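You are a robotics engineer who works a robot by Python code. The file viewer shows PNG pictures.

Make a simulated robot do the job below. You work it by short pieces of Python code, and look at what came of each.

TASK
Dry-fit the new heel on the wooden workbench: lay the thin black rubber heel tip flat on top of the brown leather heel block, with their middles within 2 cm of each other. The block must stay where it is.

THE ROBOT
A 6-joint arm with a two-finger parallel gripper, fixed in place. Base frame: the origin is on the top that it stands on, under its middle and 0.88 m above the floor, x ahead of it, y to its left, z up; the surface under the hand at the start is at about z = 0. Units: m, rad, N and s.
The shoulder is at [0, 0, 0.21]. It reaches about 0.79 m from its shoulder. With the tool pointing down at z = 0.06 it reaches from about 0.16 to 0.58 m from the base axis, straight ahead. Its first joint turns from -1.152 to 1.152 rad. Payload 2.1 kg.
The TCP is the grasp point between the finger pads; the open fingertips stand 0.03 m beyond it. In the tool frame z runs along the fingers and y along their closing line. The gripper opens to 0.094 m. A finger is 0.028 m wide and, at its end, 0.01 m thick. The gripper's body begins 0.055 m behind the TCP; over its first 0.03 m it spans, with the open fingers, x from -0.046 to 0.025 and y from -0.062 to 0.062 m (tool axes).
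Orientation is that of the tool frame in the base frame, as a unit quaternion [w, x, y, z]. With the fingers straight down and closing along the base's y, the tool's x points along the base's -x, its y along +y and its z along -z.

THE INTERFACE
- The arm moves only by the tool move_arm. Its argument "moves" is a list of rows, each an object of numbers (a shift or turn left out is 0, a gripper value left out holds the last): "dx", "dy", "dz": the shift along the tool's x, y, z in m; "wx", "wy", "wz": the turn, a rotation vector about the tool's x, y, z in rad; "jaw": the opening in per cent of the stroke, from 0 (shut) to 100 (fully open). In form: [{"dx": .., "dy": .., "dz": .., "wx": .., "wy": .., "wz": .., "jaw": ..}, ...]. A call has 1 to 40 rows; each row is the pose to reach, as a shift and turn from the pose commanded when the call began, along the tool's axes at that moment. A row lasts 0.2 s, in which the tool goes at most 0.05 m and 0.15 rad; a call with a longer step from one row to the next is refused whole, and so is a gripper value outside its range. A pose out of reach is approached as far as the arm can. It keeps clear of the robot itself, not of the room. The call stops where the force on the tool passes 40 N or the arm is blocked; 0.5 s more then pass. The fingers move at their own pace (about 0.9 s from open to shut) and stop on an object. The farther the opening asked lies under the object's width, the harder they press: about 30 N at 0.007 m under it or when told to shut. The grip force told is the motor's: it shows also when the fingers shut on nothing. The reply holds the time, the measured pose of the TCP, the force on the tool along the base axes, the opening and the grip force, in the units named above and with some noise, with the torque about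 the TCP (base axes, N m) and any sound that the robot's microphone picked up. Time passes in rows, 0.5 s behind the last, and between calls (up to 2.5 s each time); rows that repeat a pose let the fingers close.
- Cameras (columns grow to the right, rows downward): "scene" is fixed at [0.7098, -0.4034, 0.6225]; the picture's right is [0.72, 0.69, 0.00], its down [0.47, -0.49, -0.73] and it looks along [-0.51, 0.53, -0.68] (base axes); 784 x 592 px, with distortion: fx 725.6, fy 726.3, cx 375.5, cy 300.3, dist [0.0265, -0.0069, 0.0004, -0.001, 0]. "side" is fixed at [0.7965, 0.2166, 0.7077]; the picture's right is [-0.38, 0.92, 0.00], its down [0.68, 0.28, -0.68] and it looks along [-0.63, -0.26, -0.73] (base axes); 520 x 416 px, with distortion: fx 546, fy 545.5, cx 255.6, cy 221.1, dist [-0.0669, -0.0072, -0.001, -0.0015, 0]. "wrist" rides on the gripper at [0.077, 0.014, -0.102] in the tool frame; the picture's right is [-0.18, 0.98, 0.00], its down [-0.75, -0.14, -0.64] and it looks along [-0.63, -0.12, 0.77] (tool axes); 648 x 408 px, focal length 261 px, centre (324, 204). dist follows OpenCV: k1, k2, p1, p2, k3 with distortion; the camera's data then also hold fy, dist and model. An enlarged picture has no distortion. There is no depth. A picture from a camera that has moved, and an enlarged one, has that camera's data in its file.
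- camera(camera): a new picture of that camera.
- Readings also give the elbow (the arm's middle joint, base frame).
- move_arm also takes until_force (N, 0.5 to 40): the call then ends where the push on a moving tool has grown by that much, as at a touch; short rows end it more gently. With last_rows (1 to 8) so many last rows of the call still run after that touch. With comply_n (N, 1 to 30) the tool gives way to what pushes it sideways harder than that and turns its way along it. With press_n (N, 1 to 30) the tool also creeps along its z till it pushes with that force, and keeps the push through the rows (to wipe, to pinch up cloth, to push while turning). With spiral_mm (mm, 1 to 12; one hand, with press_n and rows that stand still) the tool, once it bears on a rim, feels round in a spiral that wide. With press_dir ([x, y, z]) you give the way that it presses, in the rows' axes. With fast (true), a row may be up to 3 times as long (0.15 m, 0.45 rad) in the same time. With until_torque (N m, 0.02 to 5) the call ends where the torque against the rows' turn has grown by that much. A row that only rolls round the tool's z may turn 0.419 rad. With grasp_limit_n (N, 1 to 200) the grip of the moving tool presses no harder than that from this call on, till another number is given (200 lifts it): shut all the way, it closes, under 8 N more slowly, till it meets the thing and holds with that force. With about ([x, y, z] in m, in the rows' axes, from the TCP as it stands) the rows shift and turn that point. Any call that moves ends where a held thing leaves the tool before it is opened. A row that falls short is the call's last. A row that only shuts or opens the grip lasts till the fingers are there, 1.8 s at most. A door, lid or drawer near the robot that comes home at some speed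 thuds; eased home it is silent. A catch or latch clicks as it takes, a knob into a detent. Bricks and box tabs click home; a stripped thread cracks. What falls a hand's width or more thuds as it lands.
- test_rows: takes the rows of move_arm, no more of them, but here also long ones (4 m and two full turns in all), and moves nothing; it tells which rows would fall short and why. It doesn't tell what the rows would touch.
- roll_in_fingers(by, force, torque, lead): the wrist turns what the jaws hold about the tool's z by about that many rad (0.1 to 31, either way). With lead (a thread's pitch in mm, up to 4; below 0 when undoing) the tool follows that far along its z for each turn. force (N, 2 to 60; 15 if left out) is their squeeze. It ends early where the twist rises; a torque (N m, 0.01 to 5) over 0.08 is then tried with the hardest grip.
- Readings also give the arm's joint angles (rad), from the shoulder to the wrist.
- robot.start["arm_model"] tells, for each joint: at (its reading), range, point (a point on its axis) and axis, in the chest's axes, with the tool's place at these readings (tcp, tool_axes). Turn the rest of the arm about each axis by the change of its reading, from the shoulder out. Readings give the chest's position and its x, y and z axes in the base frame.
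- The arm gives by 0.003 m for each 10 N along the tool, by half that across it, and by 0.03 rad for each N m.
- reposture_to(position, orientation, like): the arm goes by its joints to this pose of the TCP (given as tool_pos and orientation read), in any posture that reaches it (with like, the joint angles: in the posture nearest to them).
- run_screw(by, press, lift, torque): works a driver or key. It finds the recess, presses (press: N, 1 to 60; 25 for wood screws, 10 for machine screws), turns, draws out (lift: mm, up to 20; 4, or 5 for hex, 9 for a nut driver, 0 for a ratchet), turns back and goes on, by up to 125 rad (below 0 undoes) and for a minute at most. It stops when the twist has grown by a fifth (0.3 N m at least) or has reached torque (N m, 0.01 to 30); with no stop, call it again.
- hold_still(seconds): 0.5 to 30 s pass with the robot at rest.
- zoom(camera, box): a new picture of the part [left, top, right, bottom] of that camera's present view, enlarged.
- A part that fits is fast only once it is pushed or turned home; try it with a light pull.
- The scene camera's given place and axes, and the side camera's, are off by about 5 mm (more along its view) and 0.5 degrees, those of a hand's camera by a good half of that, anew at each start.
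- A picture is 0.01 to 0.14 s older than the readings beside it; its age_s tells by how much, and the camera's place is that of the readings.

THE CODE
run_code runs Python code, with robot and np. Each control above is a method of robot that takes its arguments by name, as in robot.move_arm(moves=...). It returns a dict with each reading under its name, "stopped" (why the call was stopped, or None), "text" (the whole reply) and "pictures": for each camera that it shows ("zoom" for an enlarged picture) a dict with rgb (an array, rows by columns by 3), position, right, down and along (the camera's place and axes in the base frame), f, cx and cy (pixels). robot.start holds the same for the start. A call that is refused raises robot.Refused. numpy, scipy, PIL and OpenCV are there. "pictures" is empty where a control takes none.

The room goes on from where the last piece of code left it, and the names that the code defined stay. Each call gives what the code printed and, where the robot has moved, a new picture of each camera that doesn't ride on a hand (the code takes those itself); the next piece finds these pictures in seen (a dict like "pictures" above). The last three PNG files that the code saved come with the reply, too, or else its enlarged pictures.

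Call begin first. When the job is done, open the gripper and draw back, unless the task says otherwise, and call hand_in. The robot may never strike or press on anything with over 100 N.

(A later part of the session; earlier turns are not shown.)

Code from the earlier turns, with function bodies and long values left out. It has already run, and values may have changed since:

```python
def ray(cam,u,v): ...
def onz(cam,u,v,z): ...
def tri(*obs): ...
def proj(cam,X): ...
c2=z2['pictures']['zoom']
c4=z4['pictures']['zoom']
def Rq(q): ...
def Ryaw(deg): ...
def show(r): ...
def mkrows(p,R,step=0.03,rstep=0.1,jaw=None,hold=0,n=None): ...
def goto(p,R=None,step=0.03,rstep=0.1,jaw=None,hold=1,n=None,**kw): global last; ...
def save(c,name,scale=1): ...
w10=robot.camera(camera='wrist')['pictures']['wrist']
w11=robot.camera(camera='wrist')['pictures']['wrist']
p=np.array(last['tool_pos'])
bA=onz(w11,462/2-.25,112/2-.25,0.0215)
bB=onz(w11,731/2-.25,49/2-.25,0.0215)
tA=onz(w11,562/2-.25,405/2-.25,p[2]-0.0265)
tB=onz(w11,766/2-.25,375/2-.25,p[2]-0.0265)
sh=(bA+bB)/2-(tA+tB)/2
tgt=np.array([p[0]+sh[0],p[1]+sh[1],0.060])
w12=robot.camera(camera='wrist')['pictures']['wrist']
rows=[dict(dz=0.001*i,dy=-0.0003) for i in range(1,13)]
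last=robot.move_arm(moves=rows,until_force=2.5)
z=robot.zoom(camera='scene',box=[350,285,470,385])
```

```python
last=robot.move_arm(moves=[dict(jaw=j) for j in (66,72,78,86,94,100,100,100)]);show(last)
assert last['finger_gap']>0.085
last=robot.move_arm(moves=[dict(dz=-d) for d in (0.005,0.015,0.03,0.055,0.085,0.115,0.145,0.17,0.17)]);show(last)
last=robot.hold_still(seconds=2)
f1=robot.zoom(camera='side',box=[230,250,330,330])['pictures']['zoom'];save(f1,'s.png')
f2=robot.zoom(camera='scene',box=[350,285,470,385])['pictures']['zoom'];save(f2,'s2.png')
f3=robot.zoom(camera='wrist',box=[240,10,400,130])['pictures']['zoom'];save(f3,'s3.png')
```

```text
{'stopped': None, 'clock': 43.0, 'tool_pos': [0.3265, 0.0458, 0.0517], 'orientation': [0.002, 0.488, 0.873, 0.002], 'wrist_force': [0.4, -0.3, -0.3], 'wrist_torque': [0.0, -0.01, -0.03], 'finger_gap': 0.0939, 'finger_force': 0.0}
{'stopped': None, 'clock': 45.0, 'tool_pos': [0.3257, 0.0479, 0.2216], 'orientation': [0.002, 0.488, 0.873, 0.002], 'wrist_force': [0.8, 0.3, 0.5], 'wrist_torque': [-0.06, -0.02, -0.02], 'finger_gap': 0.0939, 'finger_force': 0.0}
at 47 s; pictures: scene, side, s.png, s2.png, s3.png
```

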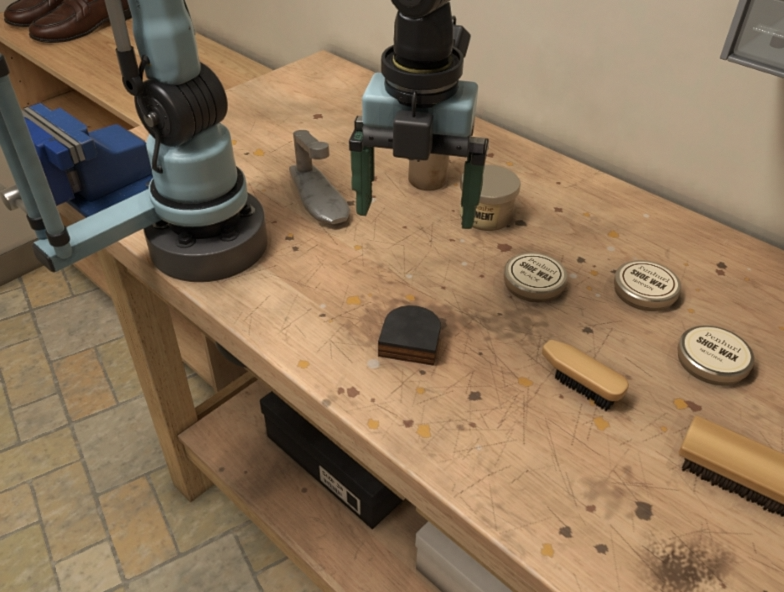

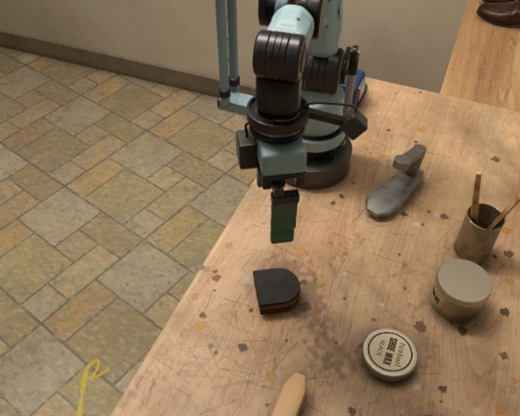

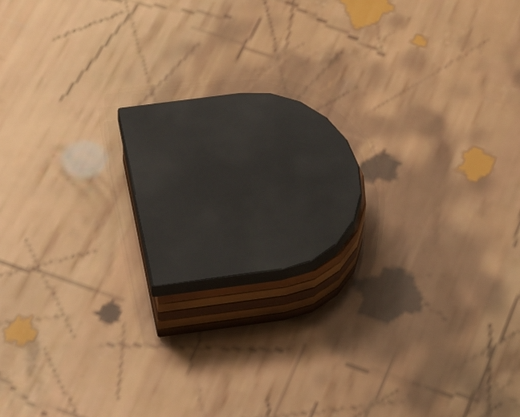

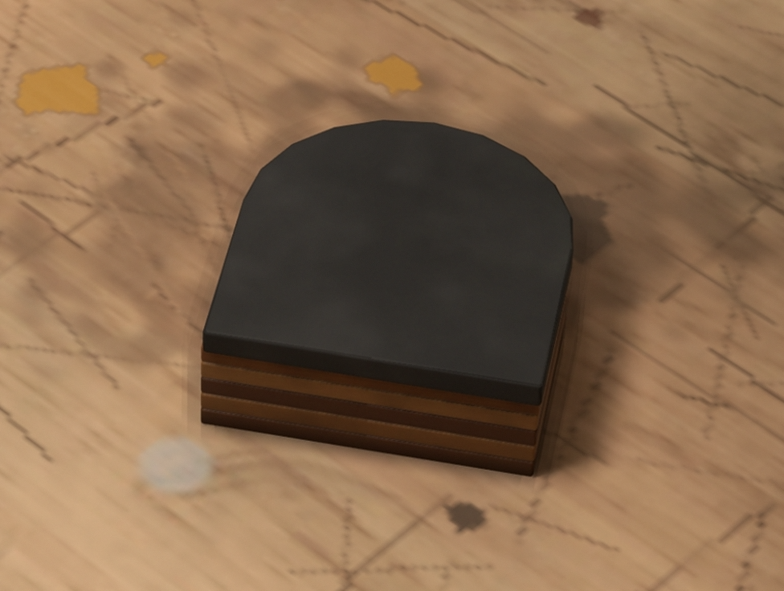

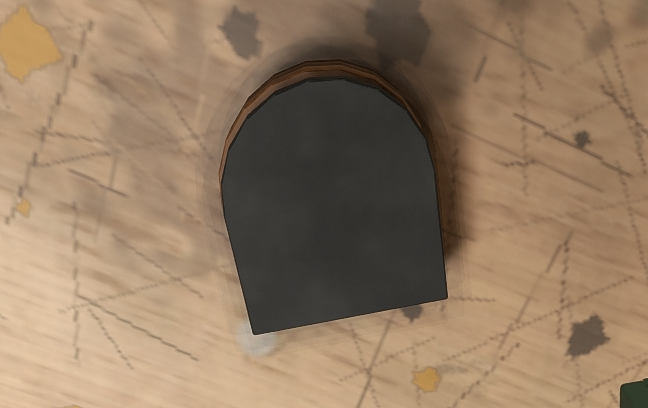

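```python
tA=tri((f2,204,331),(f1,118,109))[0];tB=tri((f2,542,386),(f1,153,287))[0]
bA=tri((c2,202,347),(c4,123,118))[0];bB=tri((c2,538,402),(c4,158,296))[0]
print(tA-bA,tB-bB)
print('block bottom corner now',tri((f2,534,476),(f1,158,337))[0],'start',tri((c2,534,476),(c4,158,337))[0])
```

```text
[ 0.0015 -0.0009  0.006 ] [ 0.0014 -0.001   0.0061]
block bottom corner now [0.3686 0.0466 0.0016] start [0.3686 0.0466 0.0016]
at 47 s; pictures: none, as the robot has not moved
```

Request:
hand_in()

```text
Handed in.
```

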